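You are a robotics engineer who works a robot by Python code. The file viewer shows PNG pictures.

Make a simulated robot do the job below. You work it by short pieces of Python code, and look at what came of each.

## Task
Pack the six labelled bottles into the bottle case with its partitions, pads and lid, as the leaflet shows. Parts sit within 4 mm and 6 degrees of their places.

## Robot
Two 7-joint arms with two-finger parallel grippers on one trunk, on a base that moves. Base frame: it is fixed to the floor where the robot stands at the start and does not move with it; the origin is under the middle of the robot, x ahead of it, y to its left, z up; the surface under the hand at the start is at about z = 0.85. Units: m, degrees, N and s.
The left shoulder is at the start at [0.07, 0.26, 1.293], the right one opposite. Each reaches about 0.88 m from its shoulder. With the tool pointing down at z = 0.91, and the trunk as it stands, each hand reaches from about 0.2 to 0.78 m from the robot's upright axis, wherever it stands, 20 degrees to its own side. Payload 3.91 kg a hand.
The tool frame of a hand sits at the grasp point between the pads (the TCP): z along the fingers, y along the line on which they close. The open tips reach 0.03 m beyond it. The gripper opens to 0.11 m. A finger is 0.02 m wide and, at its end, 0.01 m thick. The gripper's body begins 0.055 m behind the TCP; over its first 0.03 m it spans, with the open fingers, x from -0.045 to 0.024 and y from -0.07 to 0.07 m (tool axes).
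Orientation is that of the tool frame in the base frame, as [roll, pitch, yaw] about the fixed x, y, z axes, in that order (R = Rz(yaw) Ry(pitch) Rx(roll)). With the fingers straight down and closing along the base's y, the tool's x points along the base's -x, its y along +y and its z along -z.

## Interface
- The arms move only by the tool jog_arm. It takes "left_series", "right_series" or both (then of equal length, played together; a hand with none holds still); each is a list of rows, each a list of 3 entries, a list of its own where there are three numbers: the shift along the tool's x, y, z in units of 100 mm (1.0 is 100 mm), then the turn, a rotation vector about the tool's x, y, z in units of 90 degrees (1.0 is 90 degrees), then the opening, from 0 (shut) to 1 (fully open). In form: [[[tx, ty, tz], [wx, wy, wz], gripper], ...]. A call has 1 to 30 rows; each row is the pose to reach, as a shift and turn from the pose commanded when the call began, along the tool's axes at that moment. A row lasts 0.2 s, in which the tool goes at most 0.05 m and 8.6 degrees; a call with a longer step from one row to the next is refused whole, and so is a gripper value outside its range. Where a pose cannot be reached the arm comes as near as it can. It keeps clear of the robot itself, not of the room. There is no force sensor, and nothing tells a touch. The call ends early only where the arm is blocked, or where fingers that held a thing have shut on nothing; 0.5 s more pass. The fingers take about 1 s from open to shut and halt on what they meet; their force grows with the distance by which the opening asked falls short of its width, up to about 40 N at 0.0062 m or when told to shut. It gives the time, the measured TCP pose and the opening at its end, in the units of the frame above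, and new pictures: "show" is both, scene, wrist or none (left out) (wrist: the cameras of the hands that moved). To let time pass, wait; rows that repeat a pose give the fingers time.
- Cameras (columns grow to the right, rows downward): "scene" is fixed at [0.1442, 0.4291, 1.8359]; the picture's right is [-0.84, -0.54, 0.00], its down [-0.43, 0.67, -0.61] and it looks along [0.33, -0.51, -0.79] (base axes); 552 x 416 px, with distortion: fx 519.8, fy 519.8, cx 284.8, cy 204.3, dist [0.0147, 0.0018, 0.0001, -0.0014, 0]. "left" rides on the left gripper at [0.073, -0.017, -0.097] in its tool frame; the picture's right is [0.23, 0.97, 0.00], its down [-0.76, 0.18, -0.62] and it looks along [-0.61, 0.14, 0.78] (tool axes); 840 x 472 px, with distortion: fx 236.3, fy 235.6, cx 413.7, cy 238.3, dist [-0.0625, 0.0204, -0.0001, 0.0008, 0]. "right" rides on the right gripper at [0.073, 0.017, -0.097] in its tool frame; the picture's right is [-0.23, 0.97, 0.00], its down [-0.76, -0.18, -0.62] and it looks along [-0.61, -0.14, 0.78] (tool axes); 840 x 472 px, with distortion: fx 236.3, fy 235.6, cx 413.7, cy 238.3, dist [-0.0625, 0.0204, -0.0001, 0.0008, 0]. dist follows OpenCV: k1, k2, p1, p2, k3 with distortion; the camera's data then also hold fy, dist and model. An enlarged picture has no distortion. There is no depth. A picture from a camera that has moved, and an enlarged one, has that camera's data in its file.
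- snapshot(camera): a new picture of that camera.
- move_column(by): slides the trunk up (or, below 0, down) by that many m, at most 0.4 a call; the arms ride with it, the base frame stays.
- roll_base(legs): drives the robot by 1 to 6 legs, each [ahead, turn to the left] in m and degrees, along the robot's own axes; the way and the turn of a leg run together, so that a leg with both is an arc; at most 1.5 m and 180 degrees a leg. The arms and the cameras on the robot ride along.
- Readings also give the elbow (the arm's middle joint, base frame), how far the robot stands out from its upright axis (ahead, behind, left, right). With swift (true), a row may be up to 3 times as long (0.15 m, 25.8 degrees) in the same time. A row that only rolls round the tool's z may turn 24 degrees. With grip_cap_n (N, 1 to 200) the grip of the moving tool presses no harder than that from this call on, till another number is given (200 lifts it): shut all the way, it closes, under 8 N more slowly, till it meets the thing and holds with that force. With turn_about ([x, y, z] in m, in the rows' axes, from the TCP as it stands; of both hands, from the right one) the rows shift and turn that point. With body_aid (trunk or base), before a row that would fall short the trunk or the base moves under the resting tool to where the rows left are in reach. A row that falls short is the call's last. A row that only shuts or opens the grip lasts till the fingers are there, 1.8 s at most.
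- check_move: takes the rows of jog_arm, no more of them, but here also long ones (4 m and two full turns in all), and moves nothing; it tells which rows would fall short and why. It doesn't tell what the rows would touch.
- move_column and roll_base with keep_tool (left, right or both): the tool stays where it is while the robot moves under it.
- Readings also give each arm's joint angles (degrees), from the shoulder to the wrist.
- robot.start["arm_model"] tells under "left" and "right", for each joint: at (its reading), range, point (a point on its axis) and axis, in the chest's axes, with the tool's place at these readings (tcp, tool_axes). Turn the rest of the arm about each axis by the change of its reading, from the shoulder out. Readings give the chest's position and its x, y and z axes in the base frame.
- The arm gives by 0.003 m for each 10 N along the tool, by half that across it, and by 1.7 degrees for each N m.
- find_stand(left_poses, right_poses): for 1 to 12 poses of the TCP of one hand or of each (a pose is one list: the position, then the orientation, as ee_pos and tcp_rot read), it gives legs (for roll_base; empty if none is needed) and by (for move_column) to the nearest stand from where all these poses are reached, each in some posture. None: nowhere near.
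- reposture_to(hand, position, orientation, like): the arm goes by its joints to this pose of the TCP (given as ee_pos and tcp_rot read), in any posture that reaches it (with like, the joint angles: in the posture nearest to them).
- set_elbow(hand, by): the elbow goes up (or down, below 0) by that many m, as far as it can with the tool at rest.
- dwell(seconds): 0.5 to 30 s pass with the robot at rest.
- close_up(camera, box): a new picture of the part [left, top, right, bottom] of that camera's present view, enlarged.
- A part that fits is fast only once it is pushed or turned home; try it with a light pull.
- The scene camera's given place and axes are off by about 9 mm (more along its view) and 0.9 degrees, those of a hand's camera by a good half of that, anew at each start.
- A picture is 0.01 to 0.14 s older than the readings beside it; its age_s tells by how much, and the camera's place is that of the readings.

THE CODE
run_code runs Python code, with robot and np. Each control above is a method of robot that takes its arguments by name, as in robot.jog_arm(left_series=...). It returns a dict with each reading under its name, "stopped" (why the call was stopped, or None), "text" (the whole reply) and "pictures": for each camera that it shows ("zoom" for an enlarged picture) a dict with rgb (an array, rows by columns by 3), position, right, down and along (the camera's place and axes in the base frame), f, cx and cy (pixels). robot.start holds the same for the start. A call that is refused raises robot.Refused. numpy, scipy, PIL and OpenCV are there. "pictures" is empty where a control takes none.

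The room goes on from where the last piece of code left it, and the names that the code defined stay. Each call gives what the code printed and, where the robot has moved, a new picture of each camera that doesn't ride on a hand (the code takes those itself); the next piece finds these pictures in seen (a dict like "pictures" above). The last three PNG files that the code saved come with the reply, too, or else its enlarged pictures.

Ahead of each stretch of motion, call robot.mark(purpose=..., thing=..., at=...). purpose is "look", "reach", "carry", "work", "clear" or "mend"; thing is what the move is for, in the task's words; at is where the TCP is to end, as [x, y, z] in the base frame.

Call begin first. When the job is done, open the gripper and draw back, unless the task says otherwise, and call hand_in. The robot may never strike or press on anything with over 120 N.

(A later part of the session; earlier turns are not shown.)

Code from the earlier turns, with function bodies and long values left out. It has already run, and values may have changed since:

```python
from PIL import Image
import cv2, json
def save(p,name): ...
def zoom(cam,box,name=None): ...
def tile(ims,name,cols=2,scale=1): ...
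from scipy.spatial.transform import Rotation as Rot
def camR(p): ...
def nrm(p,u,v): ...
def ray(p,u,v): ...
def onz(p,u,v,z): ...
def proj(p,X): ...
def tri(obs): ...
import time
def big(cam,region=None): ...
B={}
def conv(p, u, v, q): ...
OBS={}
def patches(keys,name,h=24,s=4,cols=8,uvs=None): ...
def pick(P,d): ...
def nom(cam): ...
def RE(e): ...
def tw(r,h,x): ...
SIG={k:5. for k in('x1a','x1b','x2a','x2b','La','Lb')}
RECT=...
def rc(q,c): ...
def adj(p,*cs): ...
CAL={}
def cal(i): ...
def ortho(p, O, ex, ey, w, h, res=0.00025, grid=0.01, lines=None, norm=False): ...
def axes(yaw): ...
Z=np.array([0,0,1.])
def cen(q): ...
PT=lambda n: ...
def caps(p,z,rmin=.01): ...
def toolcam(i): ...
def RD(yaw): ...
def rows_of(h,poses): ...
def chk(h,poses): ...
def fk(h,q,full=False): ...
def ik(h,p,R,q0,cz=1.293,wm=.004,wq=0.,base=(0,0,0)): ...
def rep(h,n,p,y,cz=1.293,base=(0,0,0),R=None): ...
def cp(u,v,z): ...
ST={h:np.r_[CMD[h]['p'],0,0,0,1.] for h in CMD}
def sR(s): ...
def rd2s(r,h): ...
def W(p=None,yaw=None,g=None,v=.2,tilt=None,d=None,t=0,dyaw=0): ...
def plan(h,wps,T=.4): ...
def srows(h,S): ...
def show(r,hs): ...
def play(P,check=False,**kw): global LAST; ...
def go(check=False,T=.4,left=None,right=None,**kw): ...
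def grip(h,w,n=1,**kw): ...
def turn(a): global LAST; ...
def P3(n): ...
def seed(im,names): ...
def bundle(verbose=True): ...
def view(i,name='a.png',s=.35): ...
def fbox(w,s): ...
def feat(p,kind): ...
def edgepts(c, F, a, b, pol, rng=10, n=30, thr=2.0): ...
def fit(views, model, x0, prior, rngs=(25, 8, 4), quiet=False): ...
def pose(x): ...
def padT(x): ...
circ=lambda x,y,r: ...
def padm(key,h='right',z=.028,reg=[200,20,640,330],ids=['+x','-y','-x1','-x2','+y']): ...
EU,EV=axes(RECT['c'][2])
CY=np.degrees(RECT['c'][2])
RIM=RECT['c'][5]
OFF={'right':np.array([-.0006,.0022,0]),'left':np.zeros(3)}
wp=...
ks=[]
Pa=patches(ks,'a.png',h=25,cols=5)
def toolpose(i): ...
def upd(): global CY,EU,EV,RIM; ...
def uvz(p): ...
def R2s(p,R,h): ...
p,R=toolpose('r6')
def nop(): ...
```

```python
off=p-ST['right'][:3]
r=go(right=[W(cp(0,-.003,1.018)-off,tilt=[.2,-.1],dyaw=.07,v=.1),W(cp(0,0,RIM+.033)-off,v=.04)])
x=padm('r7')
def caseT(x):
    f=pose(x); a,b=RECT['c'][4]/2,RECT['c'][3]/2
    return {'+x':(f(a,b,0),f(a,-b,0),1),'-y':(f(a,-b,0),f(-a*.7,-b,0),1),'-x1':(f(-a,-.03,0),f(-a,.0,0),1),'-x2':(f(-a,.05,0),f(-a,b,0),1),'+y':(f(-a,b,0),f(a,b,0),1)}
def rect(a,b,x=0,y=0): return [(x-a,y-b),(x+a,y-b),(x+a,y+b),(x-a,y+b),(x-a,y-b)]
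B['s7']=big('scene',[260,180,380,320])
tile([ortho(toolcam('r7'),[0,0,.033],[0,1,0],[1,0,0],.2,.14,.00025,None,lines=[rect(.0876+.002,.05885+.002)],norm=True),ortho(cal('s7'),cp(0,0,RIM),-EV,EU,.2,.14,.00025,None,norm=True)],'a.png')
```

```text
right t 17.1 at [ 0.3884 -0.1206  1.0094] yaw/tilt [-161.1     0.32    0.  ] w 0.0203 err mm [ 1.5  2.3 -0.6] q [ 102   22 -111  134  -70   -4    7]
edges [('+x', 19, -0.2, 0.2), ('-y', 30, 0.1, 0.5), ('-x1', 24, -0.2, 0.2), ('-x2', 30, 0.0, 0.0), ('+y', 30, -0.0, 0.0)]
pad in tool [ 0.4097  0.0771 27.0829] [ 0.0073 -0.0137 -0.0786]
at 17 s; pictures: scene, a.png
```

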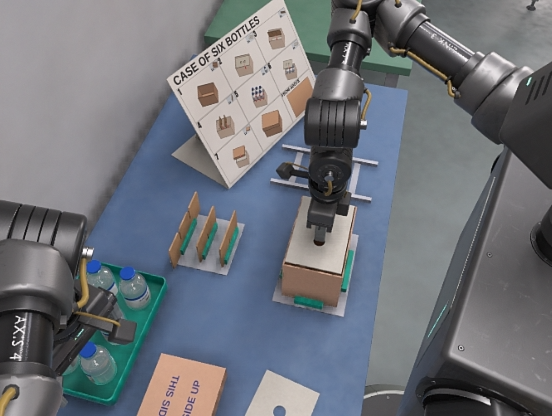

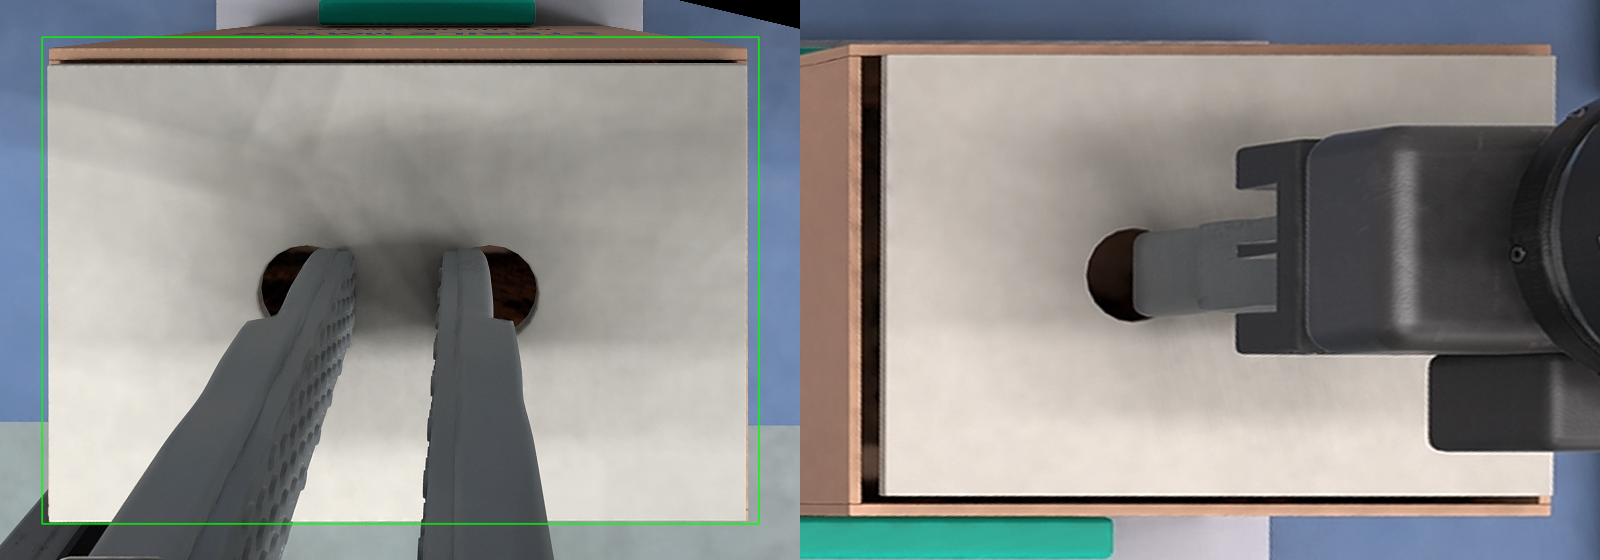

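```python
r=go(right=[W(d=-.001*EU+.0002*EV-.0015*Z,t=.3),W(d=-.008*Z,v=.02),W(d=-.04*Z,v=.05)])
x=padm('r8',reg=None)
B['s8']=big('scene',[260,180,380,320])
zr=ST['right'][2]+off[2]-RIM
xc=fit([(toolcam('r8'),feat(B['r8'],'rb'),['+x','-y','+y'])],caseT,[0,0,zr,0,0,0],[.01]*3+[.005,.005,.05],rngs=(40,10,4)); print(zr,xc[:3]*1000,np.degrees(xc[3:]))
tile([ortho(toolcam('r8'),[0,0,zr],[0,1,0],[1,0,0],.2,.14,.00025,None,norm=True),ortho(cal('s8'),cp(0,0,RIM),-EV,EU,.2,.14,.00025,None,norm=True),
ortho(cal('r0'),cp(0,0,.860),-EV,EU,.2,.14,.00025,.01,norm=True),ortho(cal('s2'),cp(0,0,.860),-EV,EU,.2,.14,.00025,.01,norm=True)],'a.png')
```

```text
right t 19.3 at [ 0.385  -0.1217  0.9596] yaw/tilt [-161.      0.41    0.04] w 0.0203 err mm [-0.9  1.3 -0.9] q [  95   21 -115  131  -69  -11    4]
edges [('+x', 30, 0.1, 0.3), ('-y', 25, -1.0, 1.5), ('-x1', 19, 0.5, 0.7), ('-x2', 30, 0.2, 1.0), ('+y', 19, -1.4, 2.1)]
pad in tool [ 0.4084  0.3115 27.8928] [0.4738 1.2259 0.106 ]
edges [('+x', 28, 0.0, 0.2), ('-y', 24, -0.0, 0.0), ('+y', 20, 0.0, 0.2)]
-0.01650000000000018 [  1.2994  -0.3275 -16.3083] [-0.0221 -0.1151  0.0098]
at 19 s; pictures: scene, a.png
```

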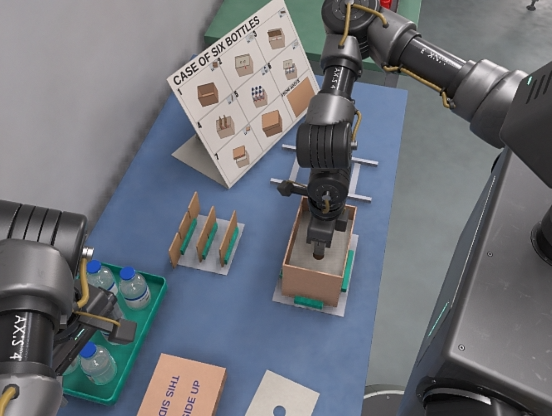

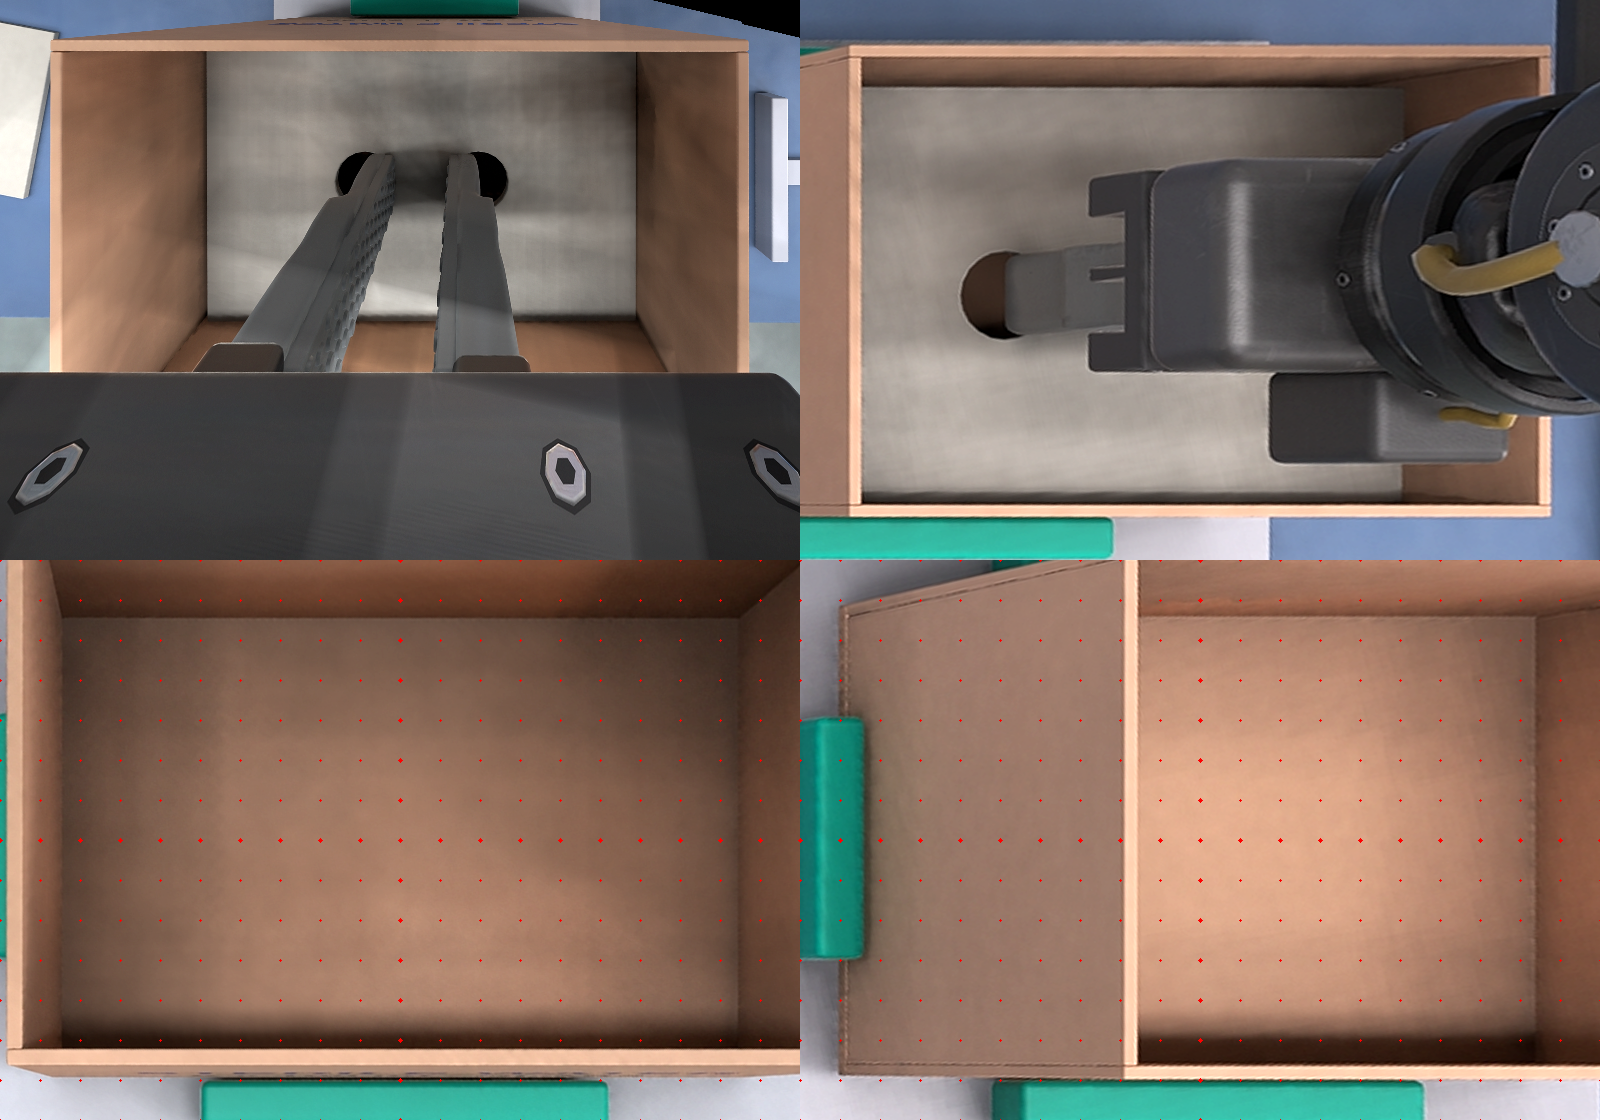

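```python
r=go(right=[W(d=.0005*EU-.06*Z,v=.06),W(d=-.0102*Z,v=.02)])
r=robot.snapshot(camera='right'); save(r['pictures']['right'],'a.png')
zoom('scene',[260,180,390,320],'b.png')
```

```text
right t 21.6 at [ 0.3853 -0.121   0.8888] yaw/tilt [-161.1     0.41    0.03] w 0.0203 err mm [-1.   1.8 -1.5] q [  85   21 -118  123  -66  -19   -4]
at 22 s; pictures: scene, a.png, b.png
```

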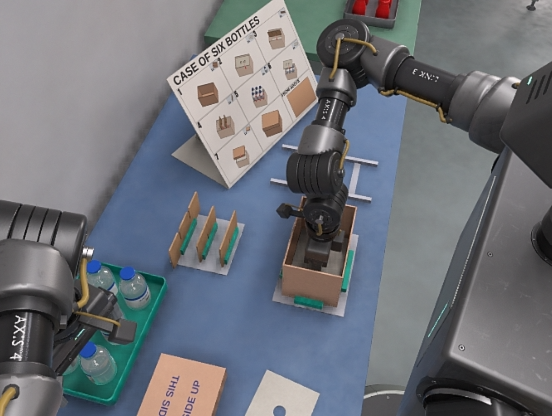

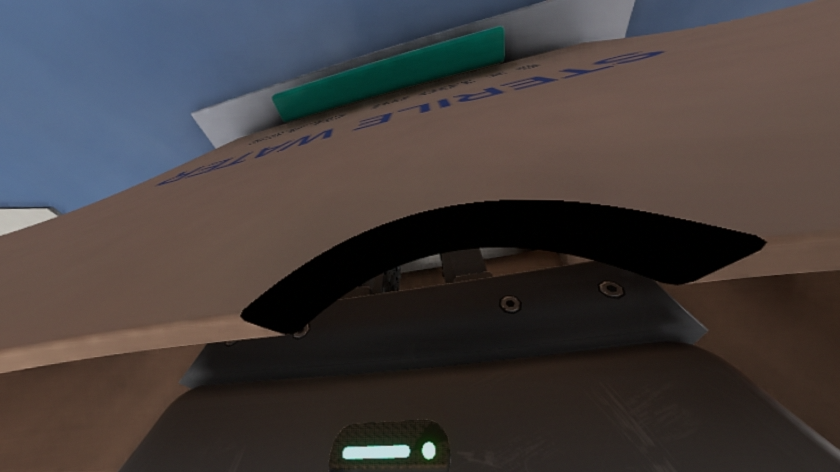

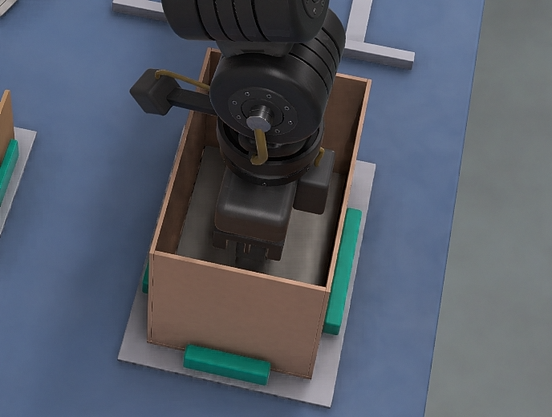

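```python
for n in('La','Lb','x1a','x1b','x2a','x2b','rB','rC'): print(n,uvz(CAL['pt',n]))
tile([ortho(cal(i),cp(.25,0,.924),-EV,EU,.2,.125,.00025,.01,norm=True) for i in('l0','l1','r1','s2')],'a.png')
```

```text
La [ 0.3    -0.0822  0.9232]
Lb [0.3014 0.0834 0.9204]
x1a [ 0.1998 -0.0528  0.9241]
x1b [0.2003 0.0547 0.9241]
x2a [ 0.25   -0.0534  0.9235]
x2b [0.25   0.0542 0.9237]
rB [ 0.185  -0.0696  0.8544]
rC [0.185  0.0699 0.8544]
at 22 s; pictures: a.png
```

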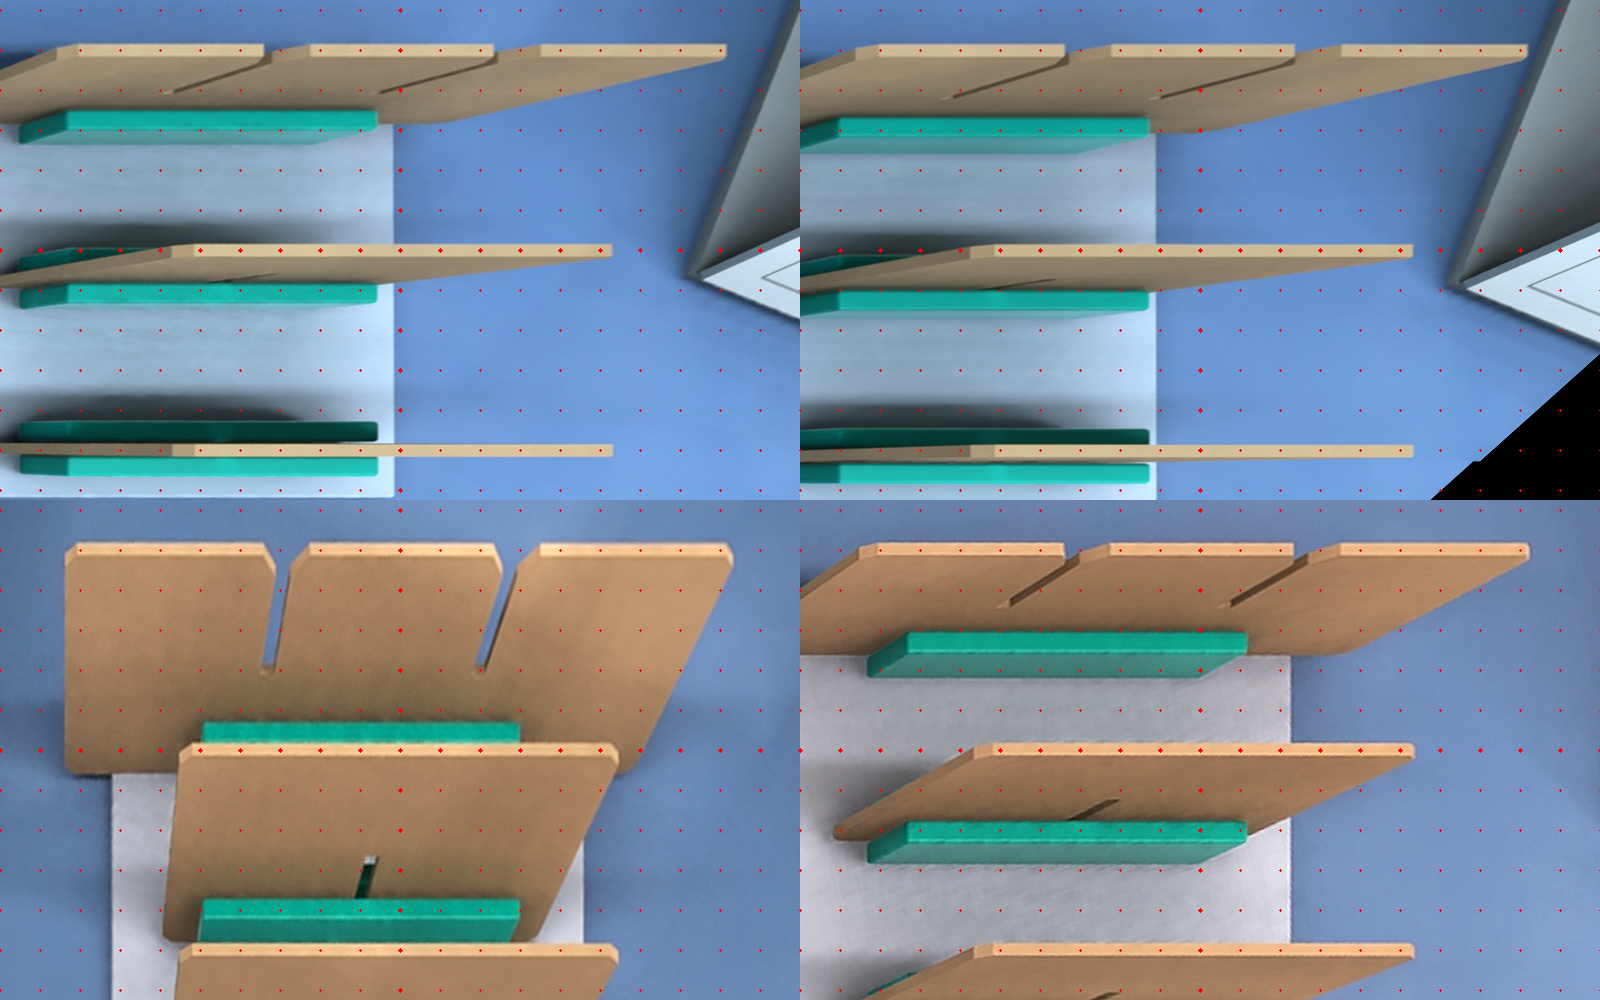

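```python
PTOP=.9247
off=np.array([-.0005,.002,-.0003])
robot.mark(purpose='clear',thing='bottom pad',at=cp(0,0,.96).tolist())
r=grip('right',.030)
wp=[W(d=.008*Z,v=.03),W(cp(0,0,.96)-off,v=.15),W(cp(0,0,1.04)-off,yaw=-145),W(cp(.12,0,1.04)-off,yaw=-115),W(cp(.3,0,1.0)-off,yaw=CY-90,tilt=[0,0]),W(cp(.3,0,PTOP+.008)-off,v=.1)]
go(True,right=wp)
S=plan('right',wp); print([np.round(uvz(s[:3]),3).tolist() for s in S[:9]])
```

```text
right t 22.2 at [ 0.3855 -0.1209  0.8886] yaw/tilt [-161.1     0.41    0.03] w 0.03 err mm [-0.8  1.9 -1.7] q [  85   21 -118  123  -66  -19   -4]
20 rows: every row is in reach
[[-0.001, -0.003, 0.892], [-0.0, -0.003, 0.899], [-0.0, -0.003, 0.918], [-0.0, -0.002, 0.948], [-0.0, -0.002, 0.983], [0.002, -0.002, 1.019], [0.019, -0.002, 1.038], [0.05, -0.002, 1.04], [0.082, -0.002, 1.04]]
at 22 s; pictures: scene
```

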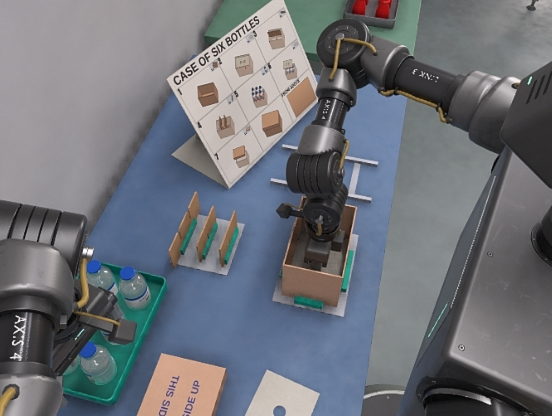

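```python
robot.mark(purpose='reach',thing='long partition',at=cp(.3,0,PTOP+.008).tolist())
r=go(right=wp)
B['r9']=big('right'); B['s9']=big('scene',[150,170,380,320])
p,R=toolpose('r9'); print(uvz(p),R2s(p,R,'right')[3:6],uvz(r['right_ee_pos']))
view('r9',s=.3)
tile([ortho(toolcam('r9'),[0,0,.008],[1,0,0],[0,-1,0],.2,.06,.0002,.01,norm=True),ortho(cal('s9'),cp(0,0,.863),-EV,EU,.2,.125,.0004,.01,norm=True)],'b.png')
```

```text
right t 26.6 at [ 0.6702 -0.0219  0.9327] yaw/tilt [-70.9   -0.19  -0.07] w 0.03 err mm [ 0.2  2.4 -0.3] q [  90   -9 -136   39  -57   34 -135]
[0.2994 0.0003 0.9315] [-70.9572  -0.1249  -0.0036] [0.3008 0.0002 0.9327]
at 27 s; pictures: scene, a.png, b.png
```

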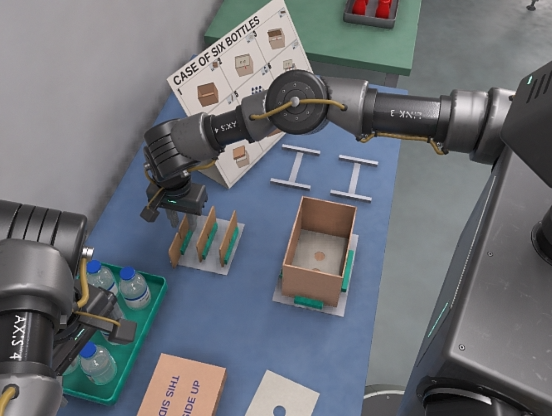

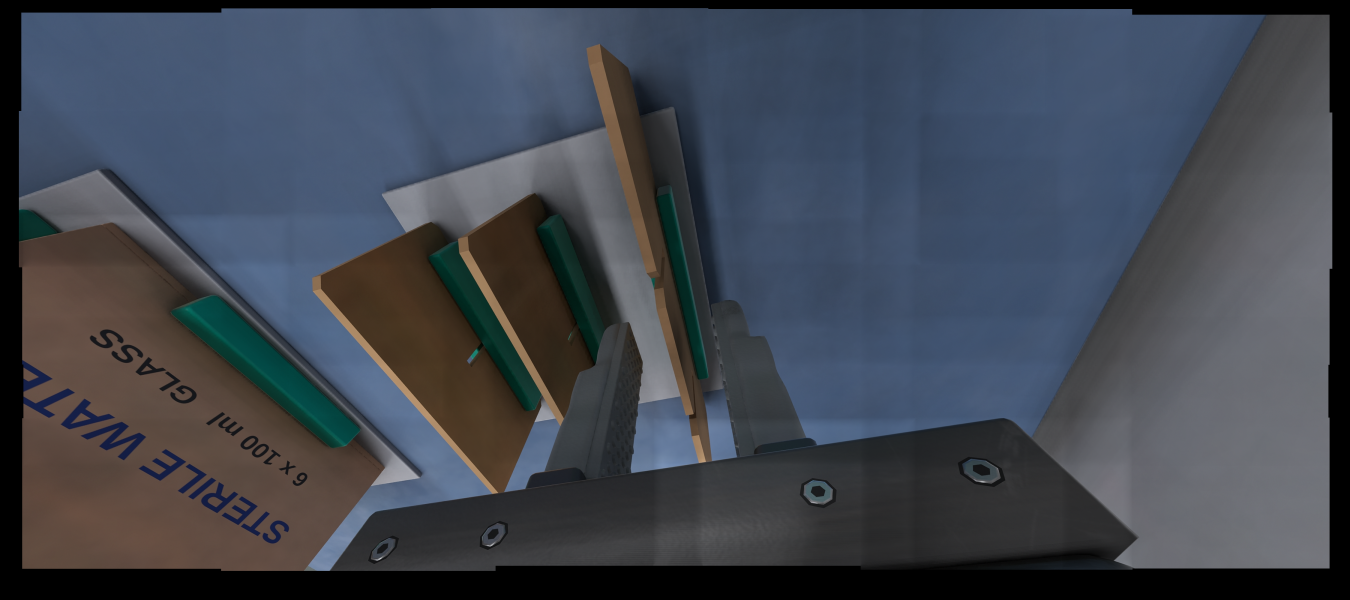

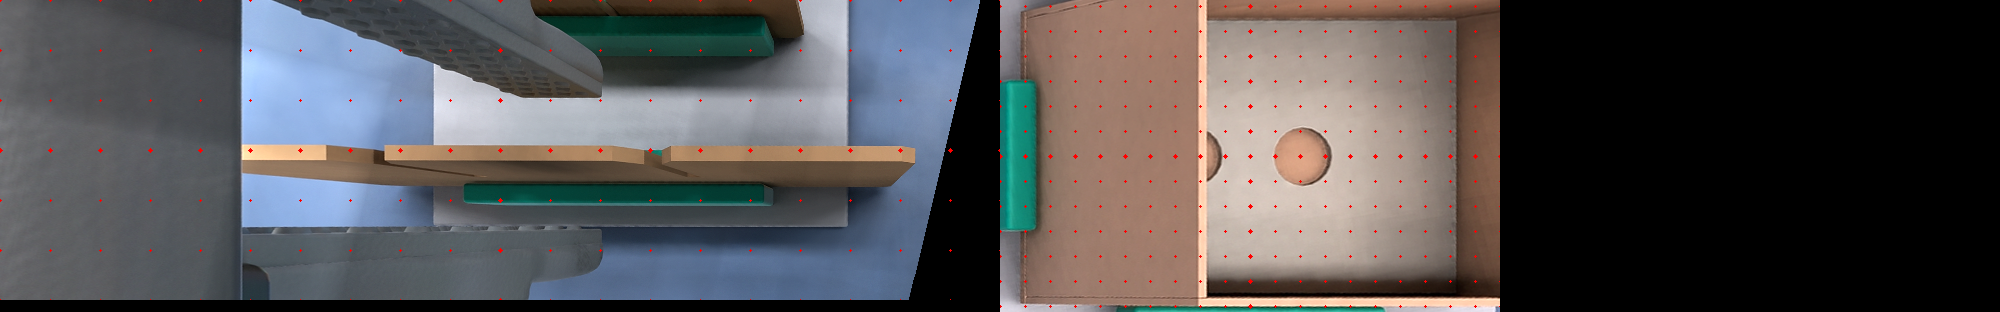

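```python
r=grip('right',0,grip_cap_n=30)
wp=[W(d=.025*Z,v=.08),W(cp(.295,0,1.035)-off,v=.17),W(cp(.18,0,1.075)-off),W(cp(0.005,0,1.075)-off),W(cp(0,0,RIM+.083)-off,v=.08)]
go(True,right=wp)
```

```text
right t 28.0 at [ 0.6703 -0.0216  0.9331] yaw/tilt [-70.9   -0.19  -0.07] w 0.0015 err mm [0.3 2.7 0.1] q [  90   -9 -136   39  -57   34 -135]
15 rows: every row is in reach
at 28 s; pictures: scene
```

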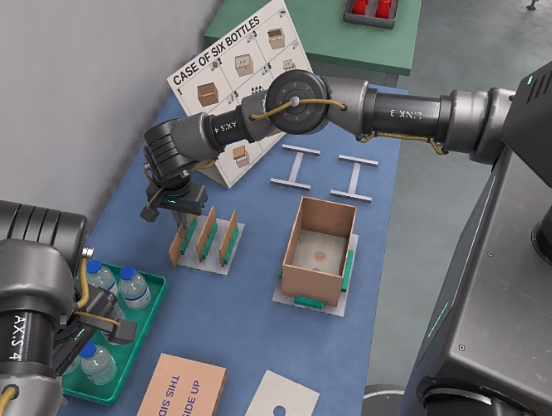

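```python
robot.mark(purpose='carry',thing='long partition',at=cp(0,0,.941).tolist())
r=go(right=wp)
B['r10']=big('right'); B['s10']=big('scene',[260,150,380,320])
def caseW(key,ids=('+u','-u','+v','-v'),rngs=(25,8,4),quiet=False):
    # refine the tool's pose in the base frame from the rim's outer edges
    c0=cal(B[key]); a,b=RECT['c'][4]/2,RECT['c'][3]/2; O=cp(0,0,RIM)
    def model(x):
        R=Rot.from_rotvec(x[3:]).as_matrix(); f=lambda u,v:O+x[:3]+R@(u*EU+v*EV)
        return {'+u':(f(a,-b),f(a,b),1),'+v':(f(a,b),f(-a,b),1),'-u':(f(-a,b),f(-a,-b),1),'-v':(f(-a,-b),f(a,-b),1)}
    x=fit([(c0,feat(B[key],'red'),ids)],model,np.zeros(6),[.003]*3+[.001,.001,.003],rngs,quiet)
    R=Rot.from_rotvec(x[3:]).as_matrix(); Rc=camR(c0); pos=O+R.T@(c0['position']-O-x[:3]); Rn=R.T@Rc
    m=CAL['cam',B[key]['cam']]; R1=Rn@Rot.from_rotvec(m[3:]).as_matrix().T; p1=pos-R1@m[:3]; Rg=camR(B[key])
    CAL['st',key]=np.r_[Rg.T@(p1-B[key]['position']),Rot.from_matrix(Rg.T@R1).as_rotvec()]
    p,Rt=toolpose(key); h=B[key]['cam']; s=R2s(p,Rt,h); print('shift',x[:3]*1000,np.degrees(x[3:]),'tool uvz',uvz(p),'yaw rel',round(s[3]-CY,2),'tilt',s[4:6]); return p,Rt
p,R=caseW('r10')
view('r10',s=.3)
tile([ortho(cal('r10'),cp(0,0,RIM),-EV,EU,.2,.14,.00025,.01,norm=True),ortho(cal('s10'),cp(0,0,RIM),-EV,EU,.2,.14,.00025,.01,norm=True)],'b.png')
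```

```text
right t 31.5 at [ 0.3856 -0.1219  1.0606] yaw/tilt [-70.9   -0.19  -0.07] w 0.0015 err mm [-0.8  0.1  0.6] q [ 110   22 -110  137  -68    4  -81]
edges [('+u', 29, -0.0, 0.0), ('-u', 28, 0.0, 0.0), ('+v', 25, -0.0, 0.5), ('-v', 11, 0.0, 0.2)]
shift [-1.1528 -1.2347 -0.0523] [-0.0047 -0.0029  0.0026] tool uvz [ 0.0001 -0.0005  1.0599] yaw rel -89.85 tilt [-0.1908 -0.0431]
at 32 s; pictures: scene, a.png, b.png
```

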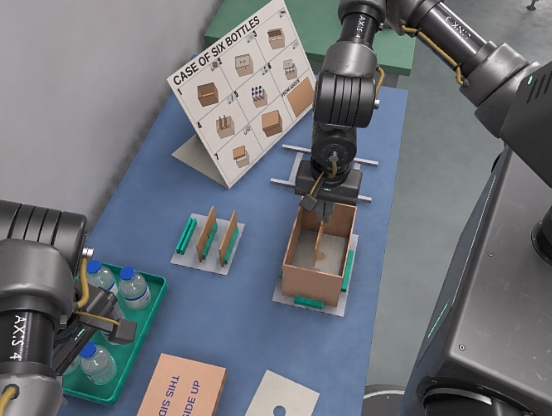

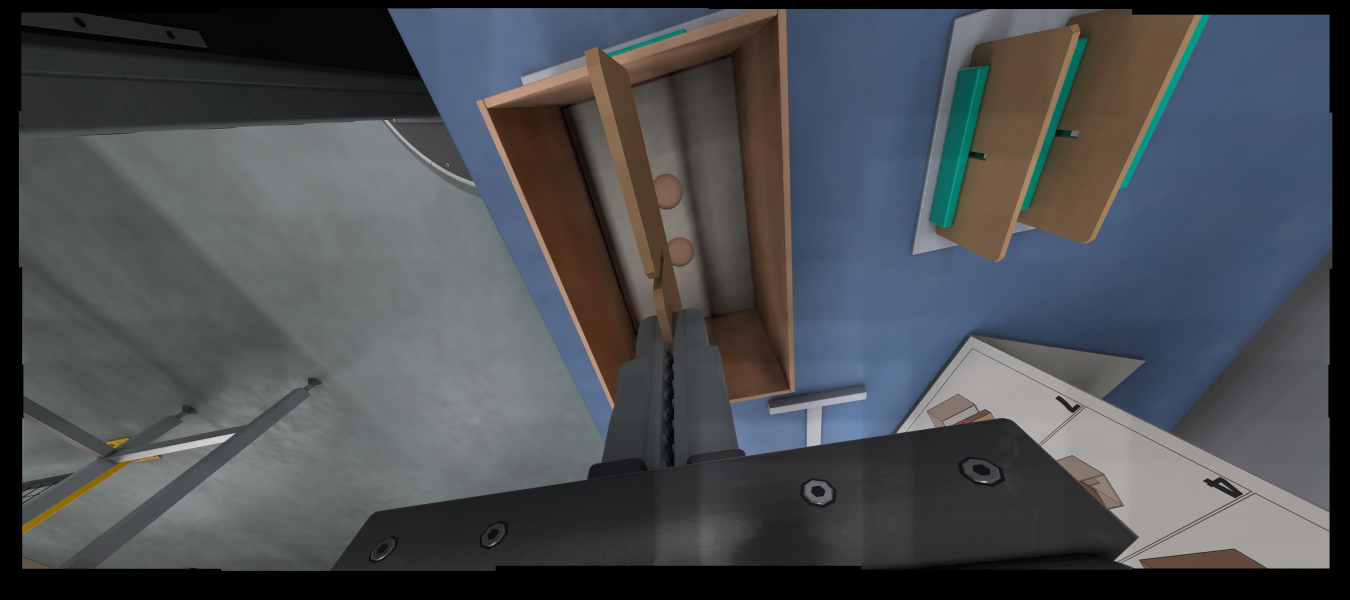

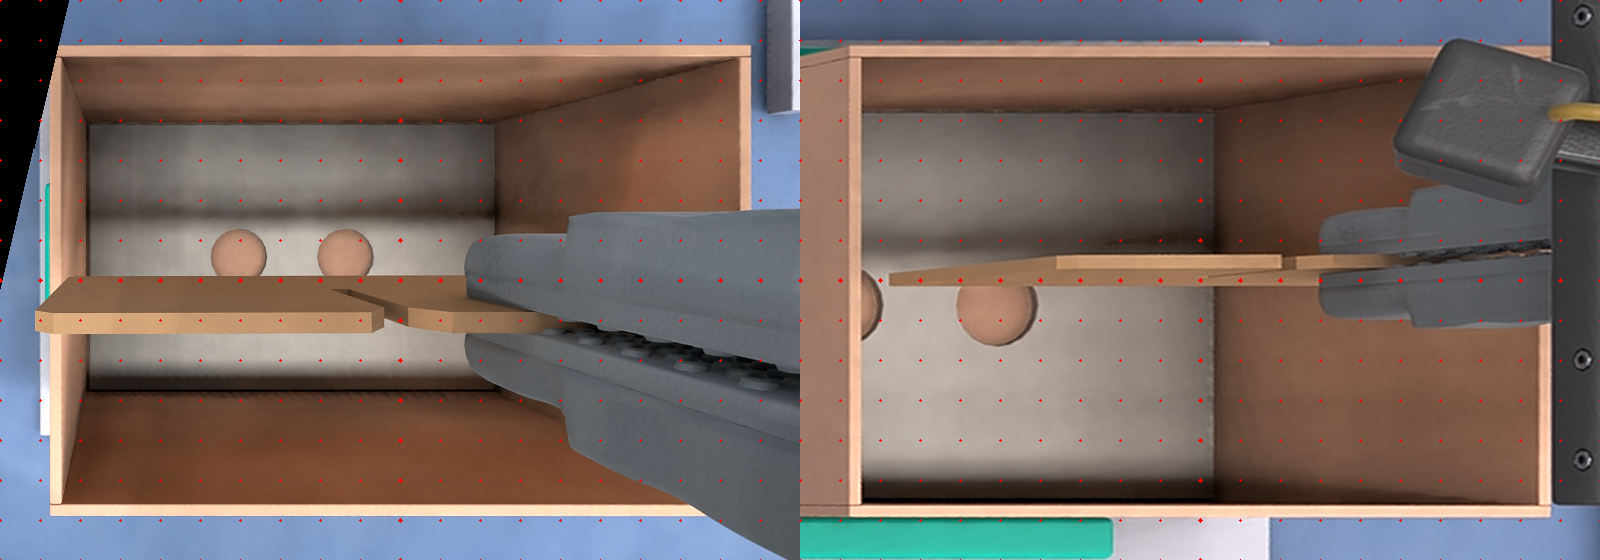

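```python
r=go(right=[W(d=.0007*EV-.003*Z,dyaw=-.12,tilt=[.1,0],t=.2),W(d=-.012*Z,v=.03),W(d=-.093*Z,v=.08),W(d=-.0116*Z,v=.025)])
B['r11']=big('right'); p,R=caseW('r11',('+u','-u','+v'))
view('r11',s=.3)
tile([ortho(cal('r11'),cp(0,0,.9335),-EV,EU,.2,.14,.00025,.01,norm=True),ortho(toolcam('r11'),[0,0,.008],[-1,0,0],[0,1,0],.2,.14,.00025,.01,norm=True)],'b.png')
```

```text
right t 34.7 at [ 0.3868 -0.1187  0.9399] yaw/tilt [-70.9   -0.28  -0.1 ] w 0.0015 err mm [ 0.6  2.6 -0.5] q [  94   19 -118  128  -66  -13  -88]
edges [('+u', 10, -0.1, 0.1), ('-u', 14, 0.0, 0.0)]
shift [-0.2612 -0.0893  0.1693] [-0.0001  0.0001 -0.0252] tool uvz [0.0004 0.0001 0.9409] yaw rel -89.77 tilt [-0.1659 -0.1369]
at 35 s; pictures: scene, a.png, b.png
```

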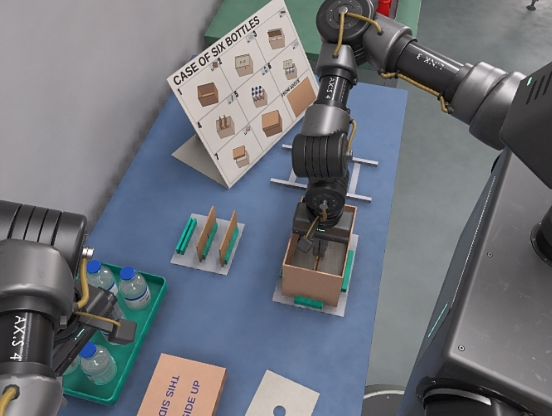

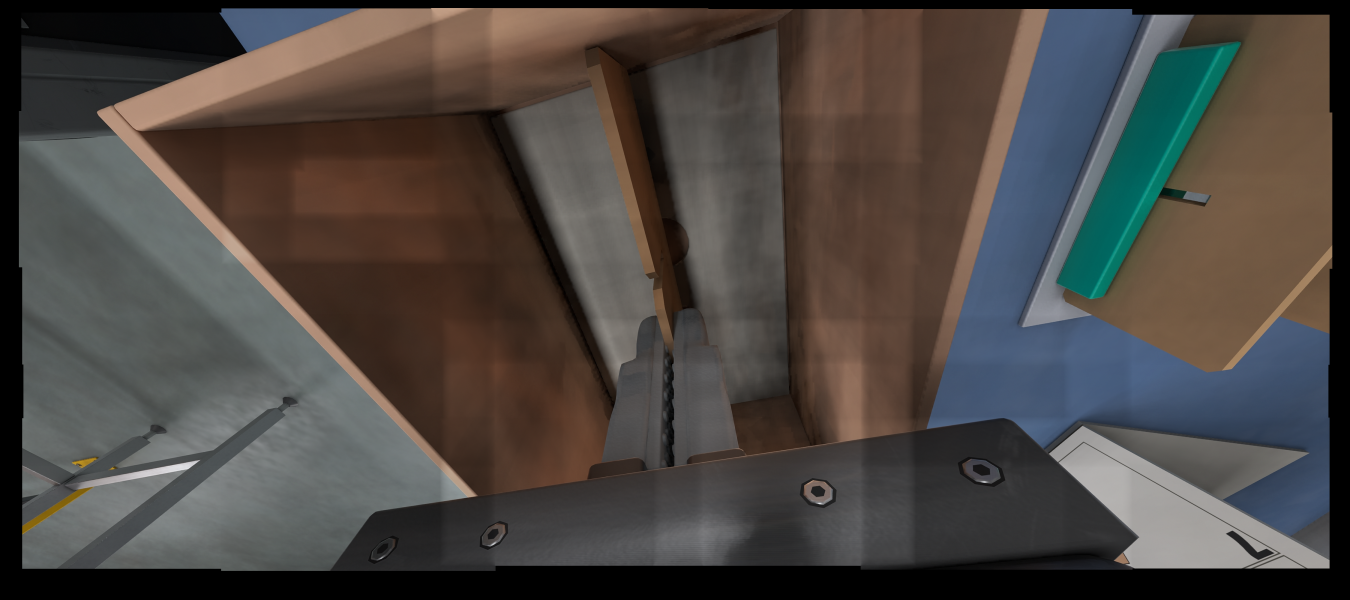

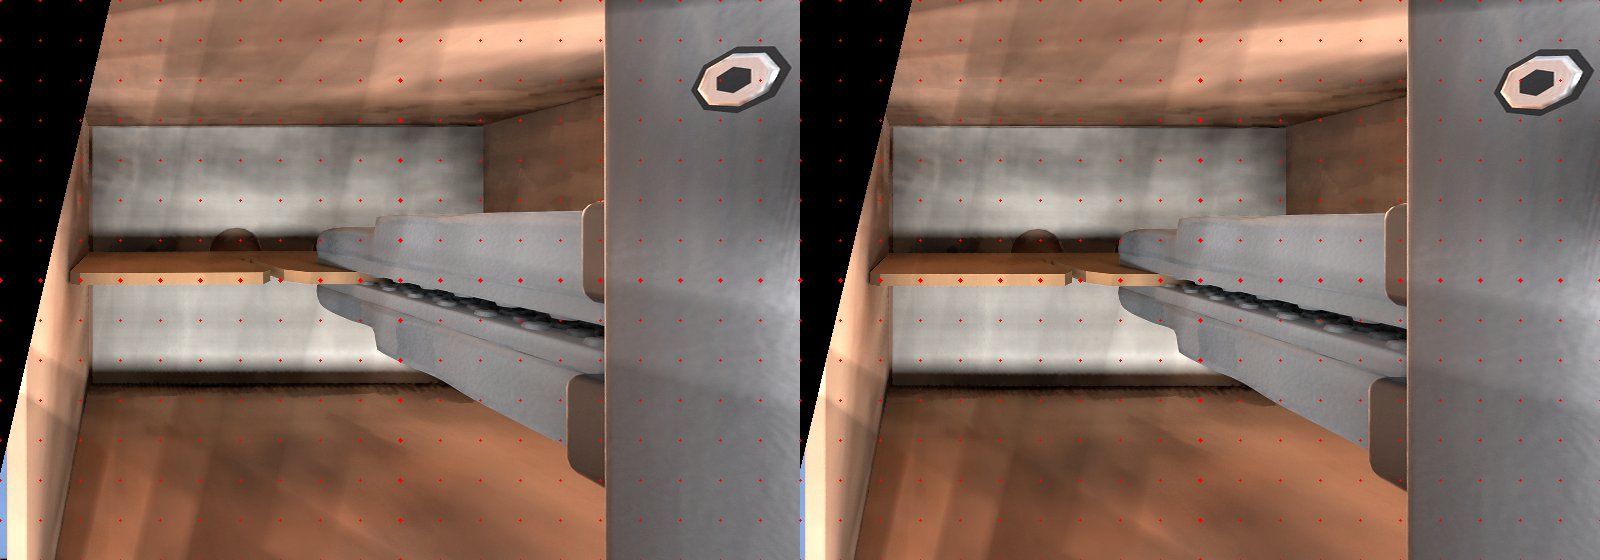

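```python
robot.mark(purpose='work',thing='long partition',at=cp(0,0,.939).tolist())
r=go(right=[W(d=-.0025*Z,v=.015)])
B['r12']=big('right'); p,R=caseW('r12',('+u','-u'))
def shiftpx(a,b,box):
    A=feat(B[a],'lum')[box[1]:box[3],box[0]:box[2]];Bb=feat(B[b],'lum')[box[1]:box[3],box[0]:box[2]]
    M=np.eye(2,3,dtype=np.float32); cc,M=cv2.findTransformECC(cv2.GaussianBlur(A,(0,0),2),cv2.GaussianBlur(Bb,(0,0),2),M,cv2.MOTION_TRANSLATION,(3,200,1e-6)); return M[:,2],round(cc,3)
print('partition',shiftpx('r10','r11',(2130,880,2230,960)),shiftpx('r11','r12',(2130,880,2230,960)),'rim corner',shiftpx('r11','r12',(280,300,520,480)),'rack',shiftpx('r11','r12',(3350,900,3700,1150)))
nop()
```

```text
right t 35.4 at [ 0.3863 -0.1195  0.9388] yaw/tilt [-70.9   -0.22   0.03] w 0.0015 err mm [0.1 1.8 0.9] q [  94   19 -118  128  -66  -13  -88]
edges [('+u', 12, -0.1, 0.3), ('-u', 15, 0.0, 0.0)]
shift [ 0.1557  0.0534 -1.1193] [-0.0023 -0.001  -0.0301] tool uvz [0.0004 0.0015 0.9398] yaw rel -89.84 tilt [-0.1635  0.0866]
partition (array([0.4701, 0.7286], dtype=float32), 0.93) (array([ 0.0859, -0.0144], dtype=float32), 1.0) rim corner (array([-36.9383, -10.1392], dtype=float32), 0.988) rack (array([8.4866, 2.2364], dtype=float32), 0.983)
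at 35 s; pictures: scene, n.png
```

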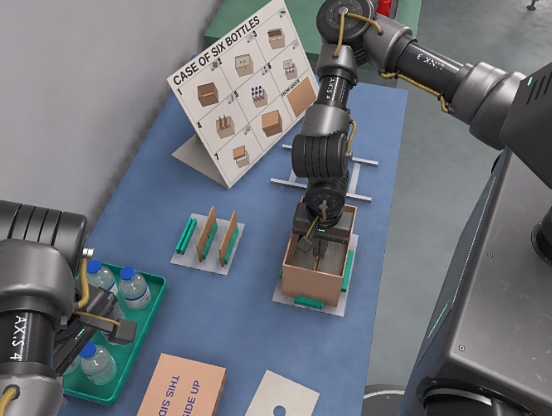

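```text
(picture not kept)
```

```python
robot.mark(purpose='clear',thing='long partition',at=cp(0,0,.94).tolist())
s1=ST['right'].copy(); s1[2]+=.001; s2=s1.copy(); s2[6]=.014/.11
r=play({'right':[s1,s2]})
B['r13']=big('right'); p,R=caseW('r13',('+u','-u'))
print('partition',shiftpx('r12','r13',(1900,120,2150,330)))
tile([ortho(cal('r13'),cp(0,0,.932),-EV,EU,.2,.14,.00025,.01,norm=True)],'b.png',1)
```

```text
right t 36.3 at [ 0.3853 -0.1189  0.938 ] yaw/tilt [-70.9   -0.19  -0.07] w 0.0134 err mm [-0.9  2.4 -0.9] q [  94   19 -118  128  -66  -13  -88]
edges [('+u', 10, 0.3, 0.9), ('-u', 14, 0.0, 0.2)]
shift [ 0.3529  0.1201 -0.7428] [ 0.0085  0.0027 -0.0145] tool uvz [0.0004 0.0001 0.9386] yaw rel -89.9 tilt [-0.0481 -0.0282]
partition (array([-30.4059,   6.8709], dtype=float32), 0.92)
at 36 s; pictures: scene, b.png
```

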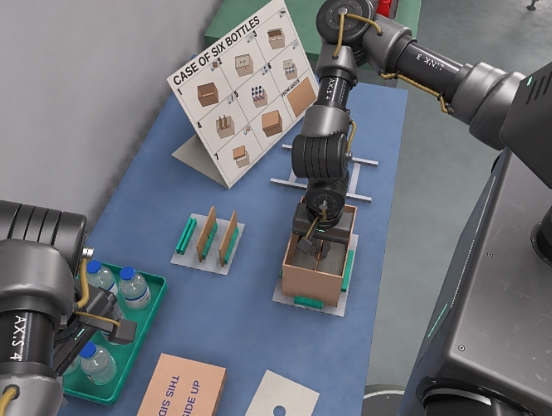

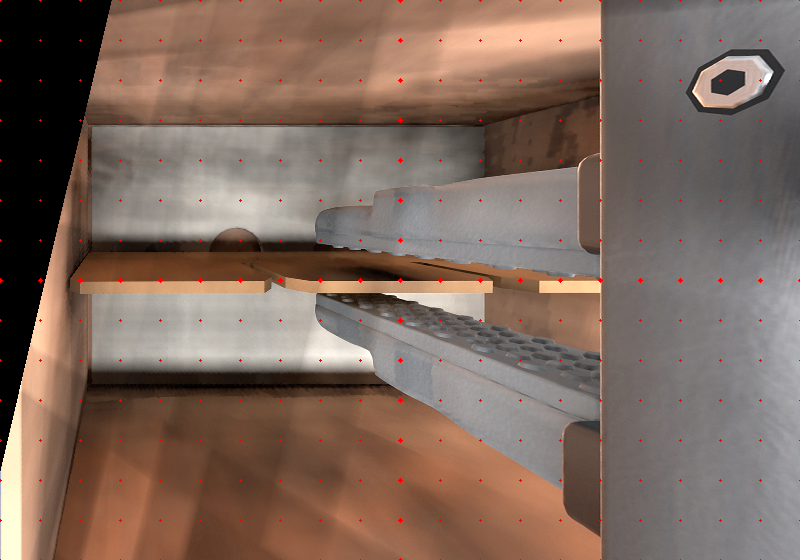

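```python
time.sleep(2)
B['r14']=big('right'); CAL['st','r14']=CAL['st','r13']
print('partition',shiftpx('r13','r14',(1900,120,2150,330)))
tile([B[k]['rgb'][80:1500,1800:2600] for k in('r12','r14')],'b.png',2,scale=.8)
```

```text
partition (array([0.0037, 0.012 ], dtype=float32), 1.0)
at 36 s; pictures: b.png
```

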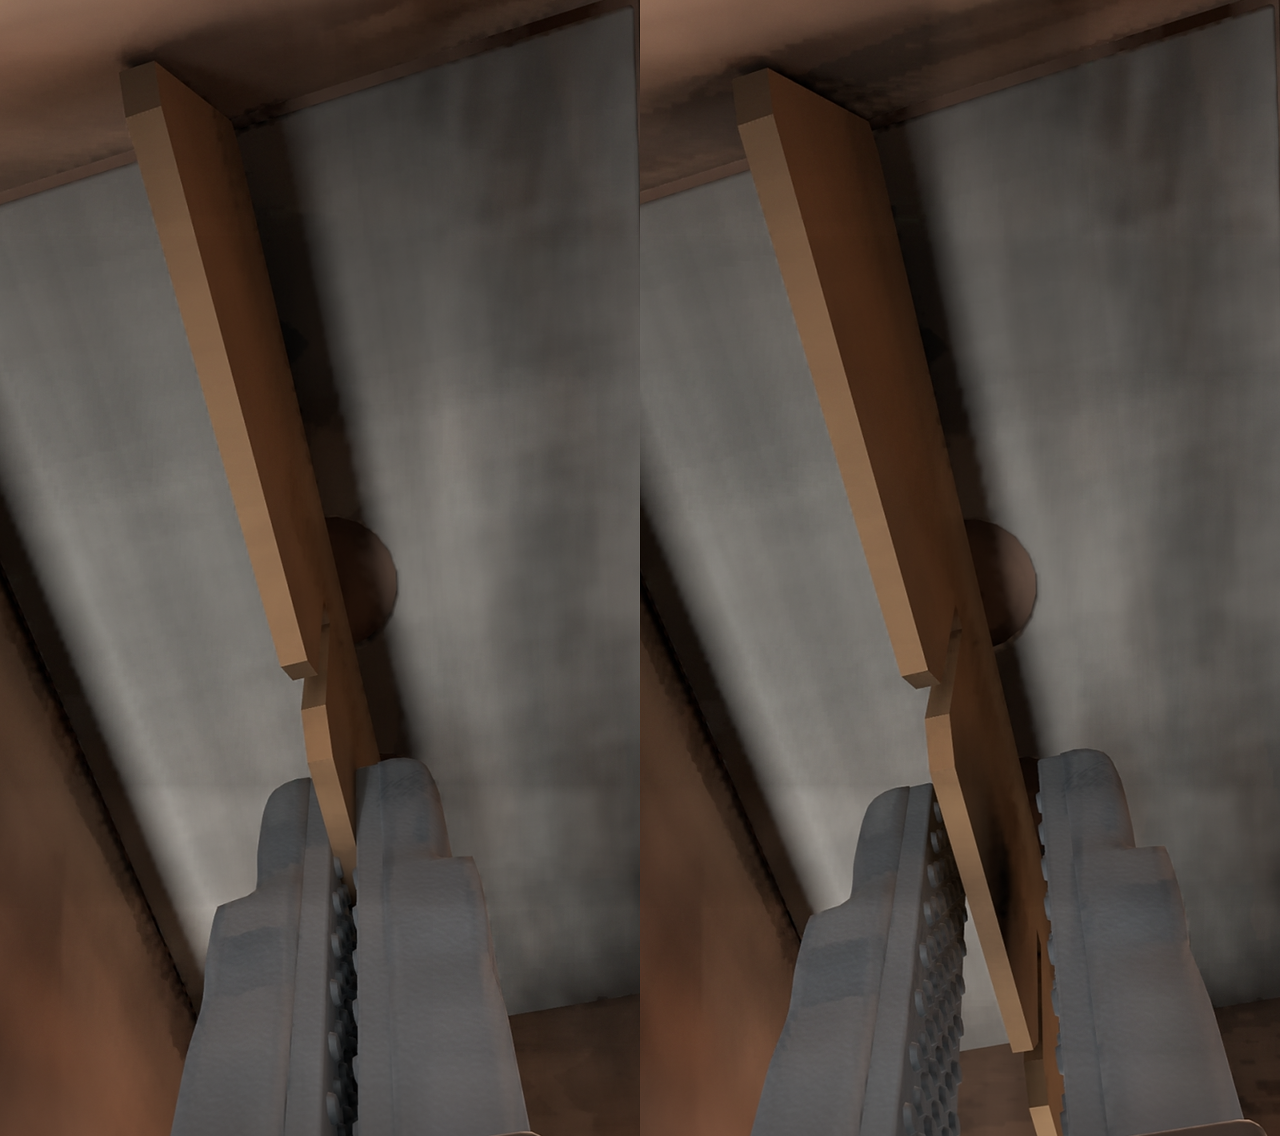

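```python
r=robot.dwell(seconds=1.0); print(r['t'])
B['r14']=big('right',[300,0,560,320]); CAL['st','r14']=CAL['st','r13']
tile([B[k]['rgb'][80:1500,1800:2600] for k in('r13','r14')],'b.png',2,scale=.6)
print('partition',shiftpx('r13','r14',(1900,120,2150,330)))
```

```text
37.4
partition (array([26.6236, -7.5012], dtype=float32), 0.967)
at 37 s; pictures: scene, b.png
```

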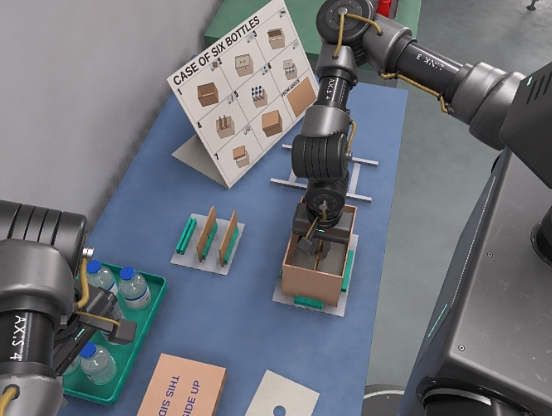

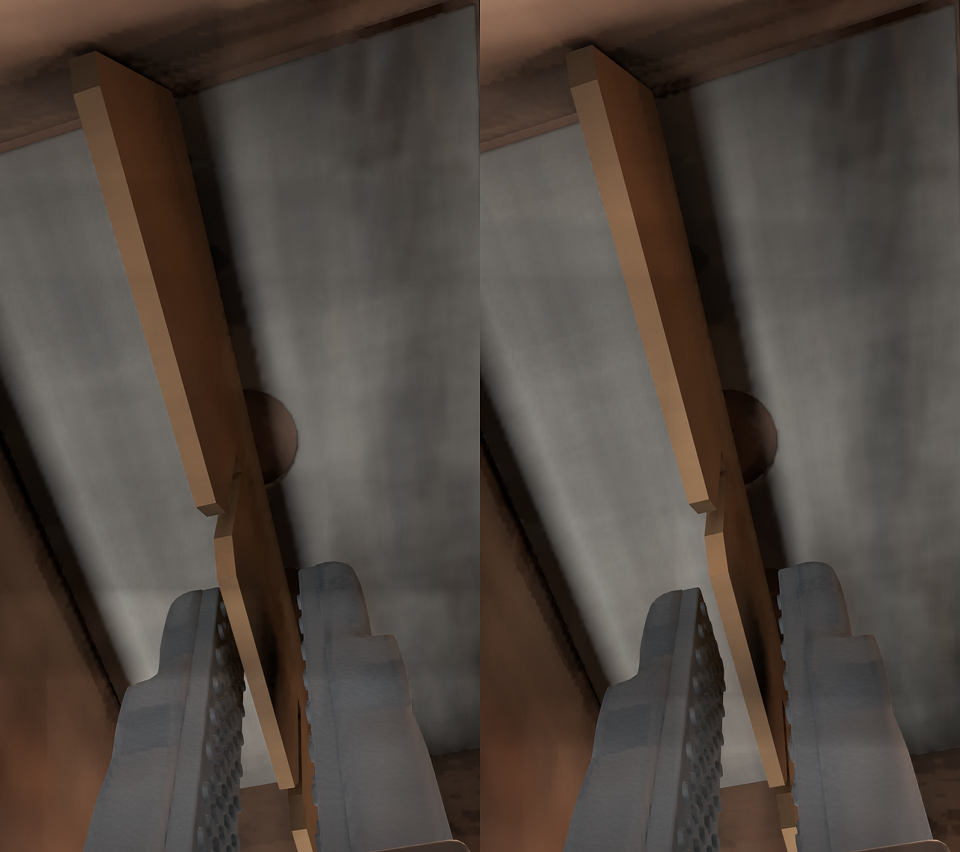

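```python
offR=np.array([-.0003,.0022,-.0005])
def to_cross(u):
    here=ST['right'][:3].copy()
    return [W(d=.03*Z,v=.08,g=.024),W([here[0],here[1],1.04],v=.17),W(cp(.10,-.01,1.035)-offR,yaw=CY-90 if ST['right'][3]>-100 else CY-120),W(cp(u,-.016,.99)-offR,yaw=CY-90,tilt=[.1,0]),W(cp(u,-.016,PTOP+.008)-offR,v=.1)]
robot.mark(purpose='reach',thing='first cross partition',at=cp(.2,-.016,PTOP+.008).tolist())
r=go(right=to_cross(.2))
B['r15']=big('right'); B['s15']=big('scene',[260,180,380,320])
p,R=toolpose('r15'); print(uvz(p),R2s(p,R,'right')[3:6],uvz(r['right_ee_pos']))
tile([ortho(toolcam('r15'),[0.016,0,.008],[-1,0,0],[0,1,0],.2,.125,.00025,.01,norm=True),ortho(cal('s15'),cp(0,0,.932),-EV,EU,.2,.125,.00025,.01,norm=True)],'b.png')
```

```text
right t 40.9 at [ 0.58   -0.0697  0.9323] yaw/tilt [-70.9    0.09   0.03] w 0.0226 err mm [-0.5  2.5 -0.9] q [  94   10 -121   80  -61    9 -122]
[ 0.2016 -0.0171  0.9324] [-70.9046   0.1693  -0.0352] [ 0.1999 -0.0157  0.9323]
at 41 s; pictures: scene, b.png
```

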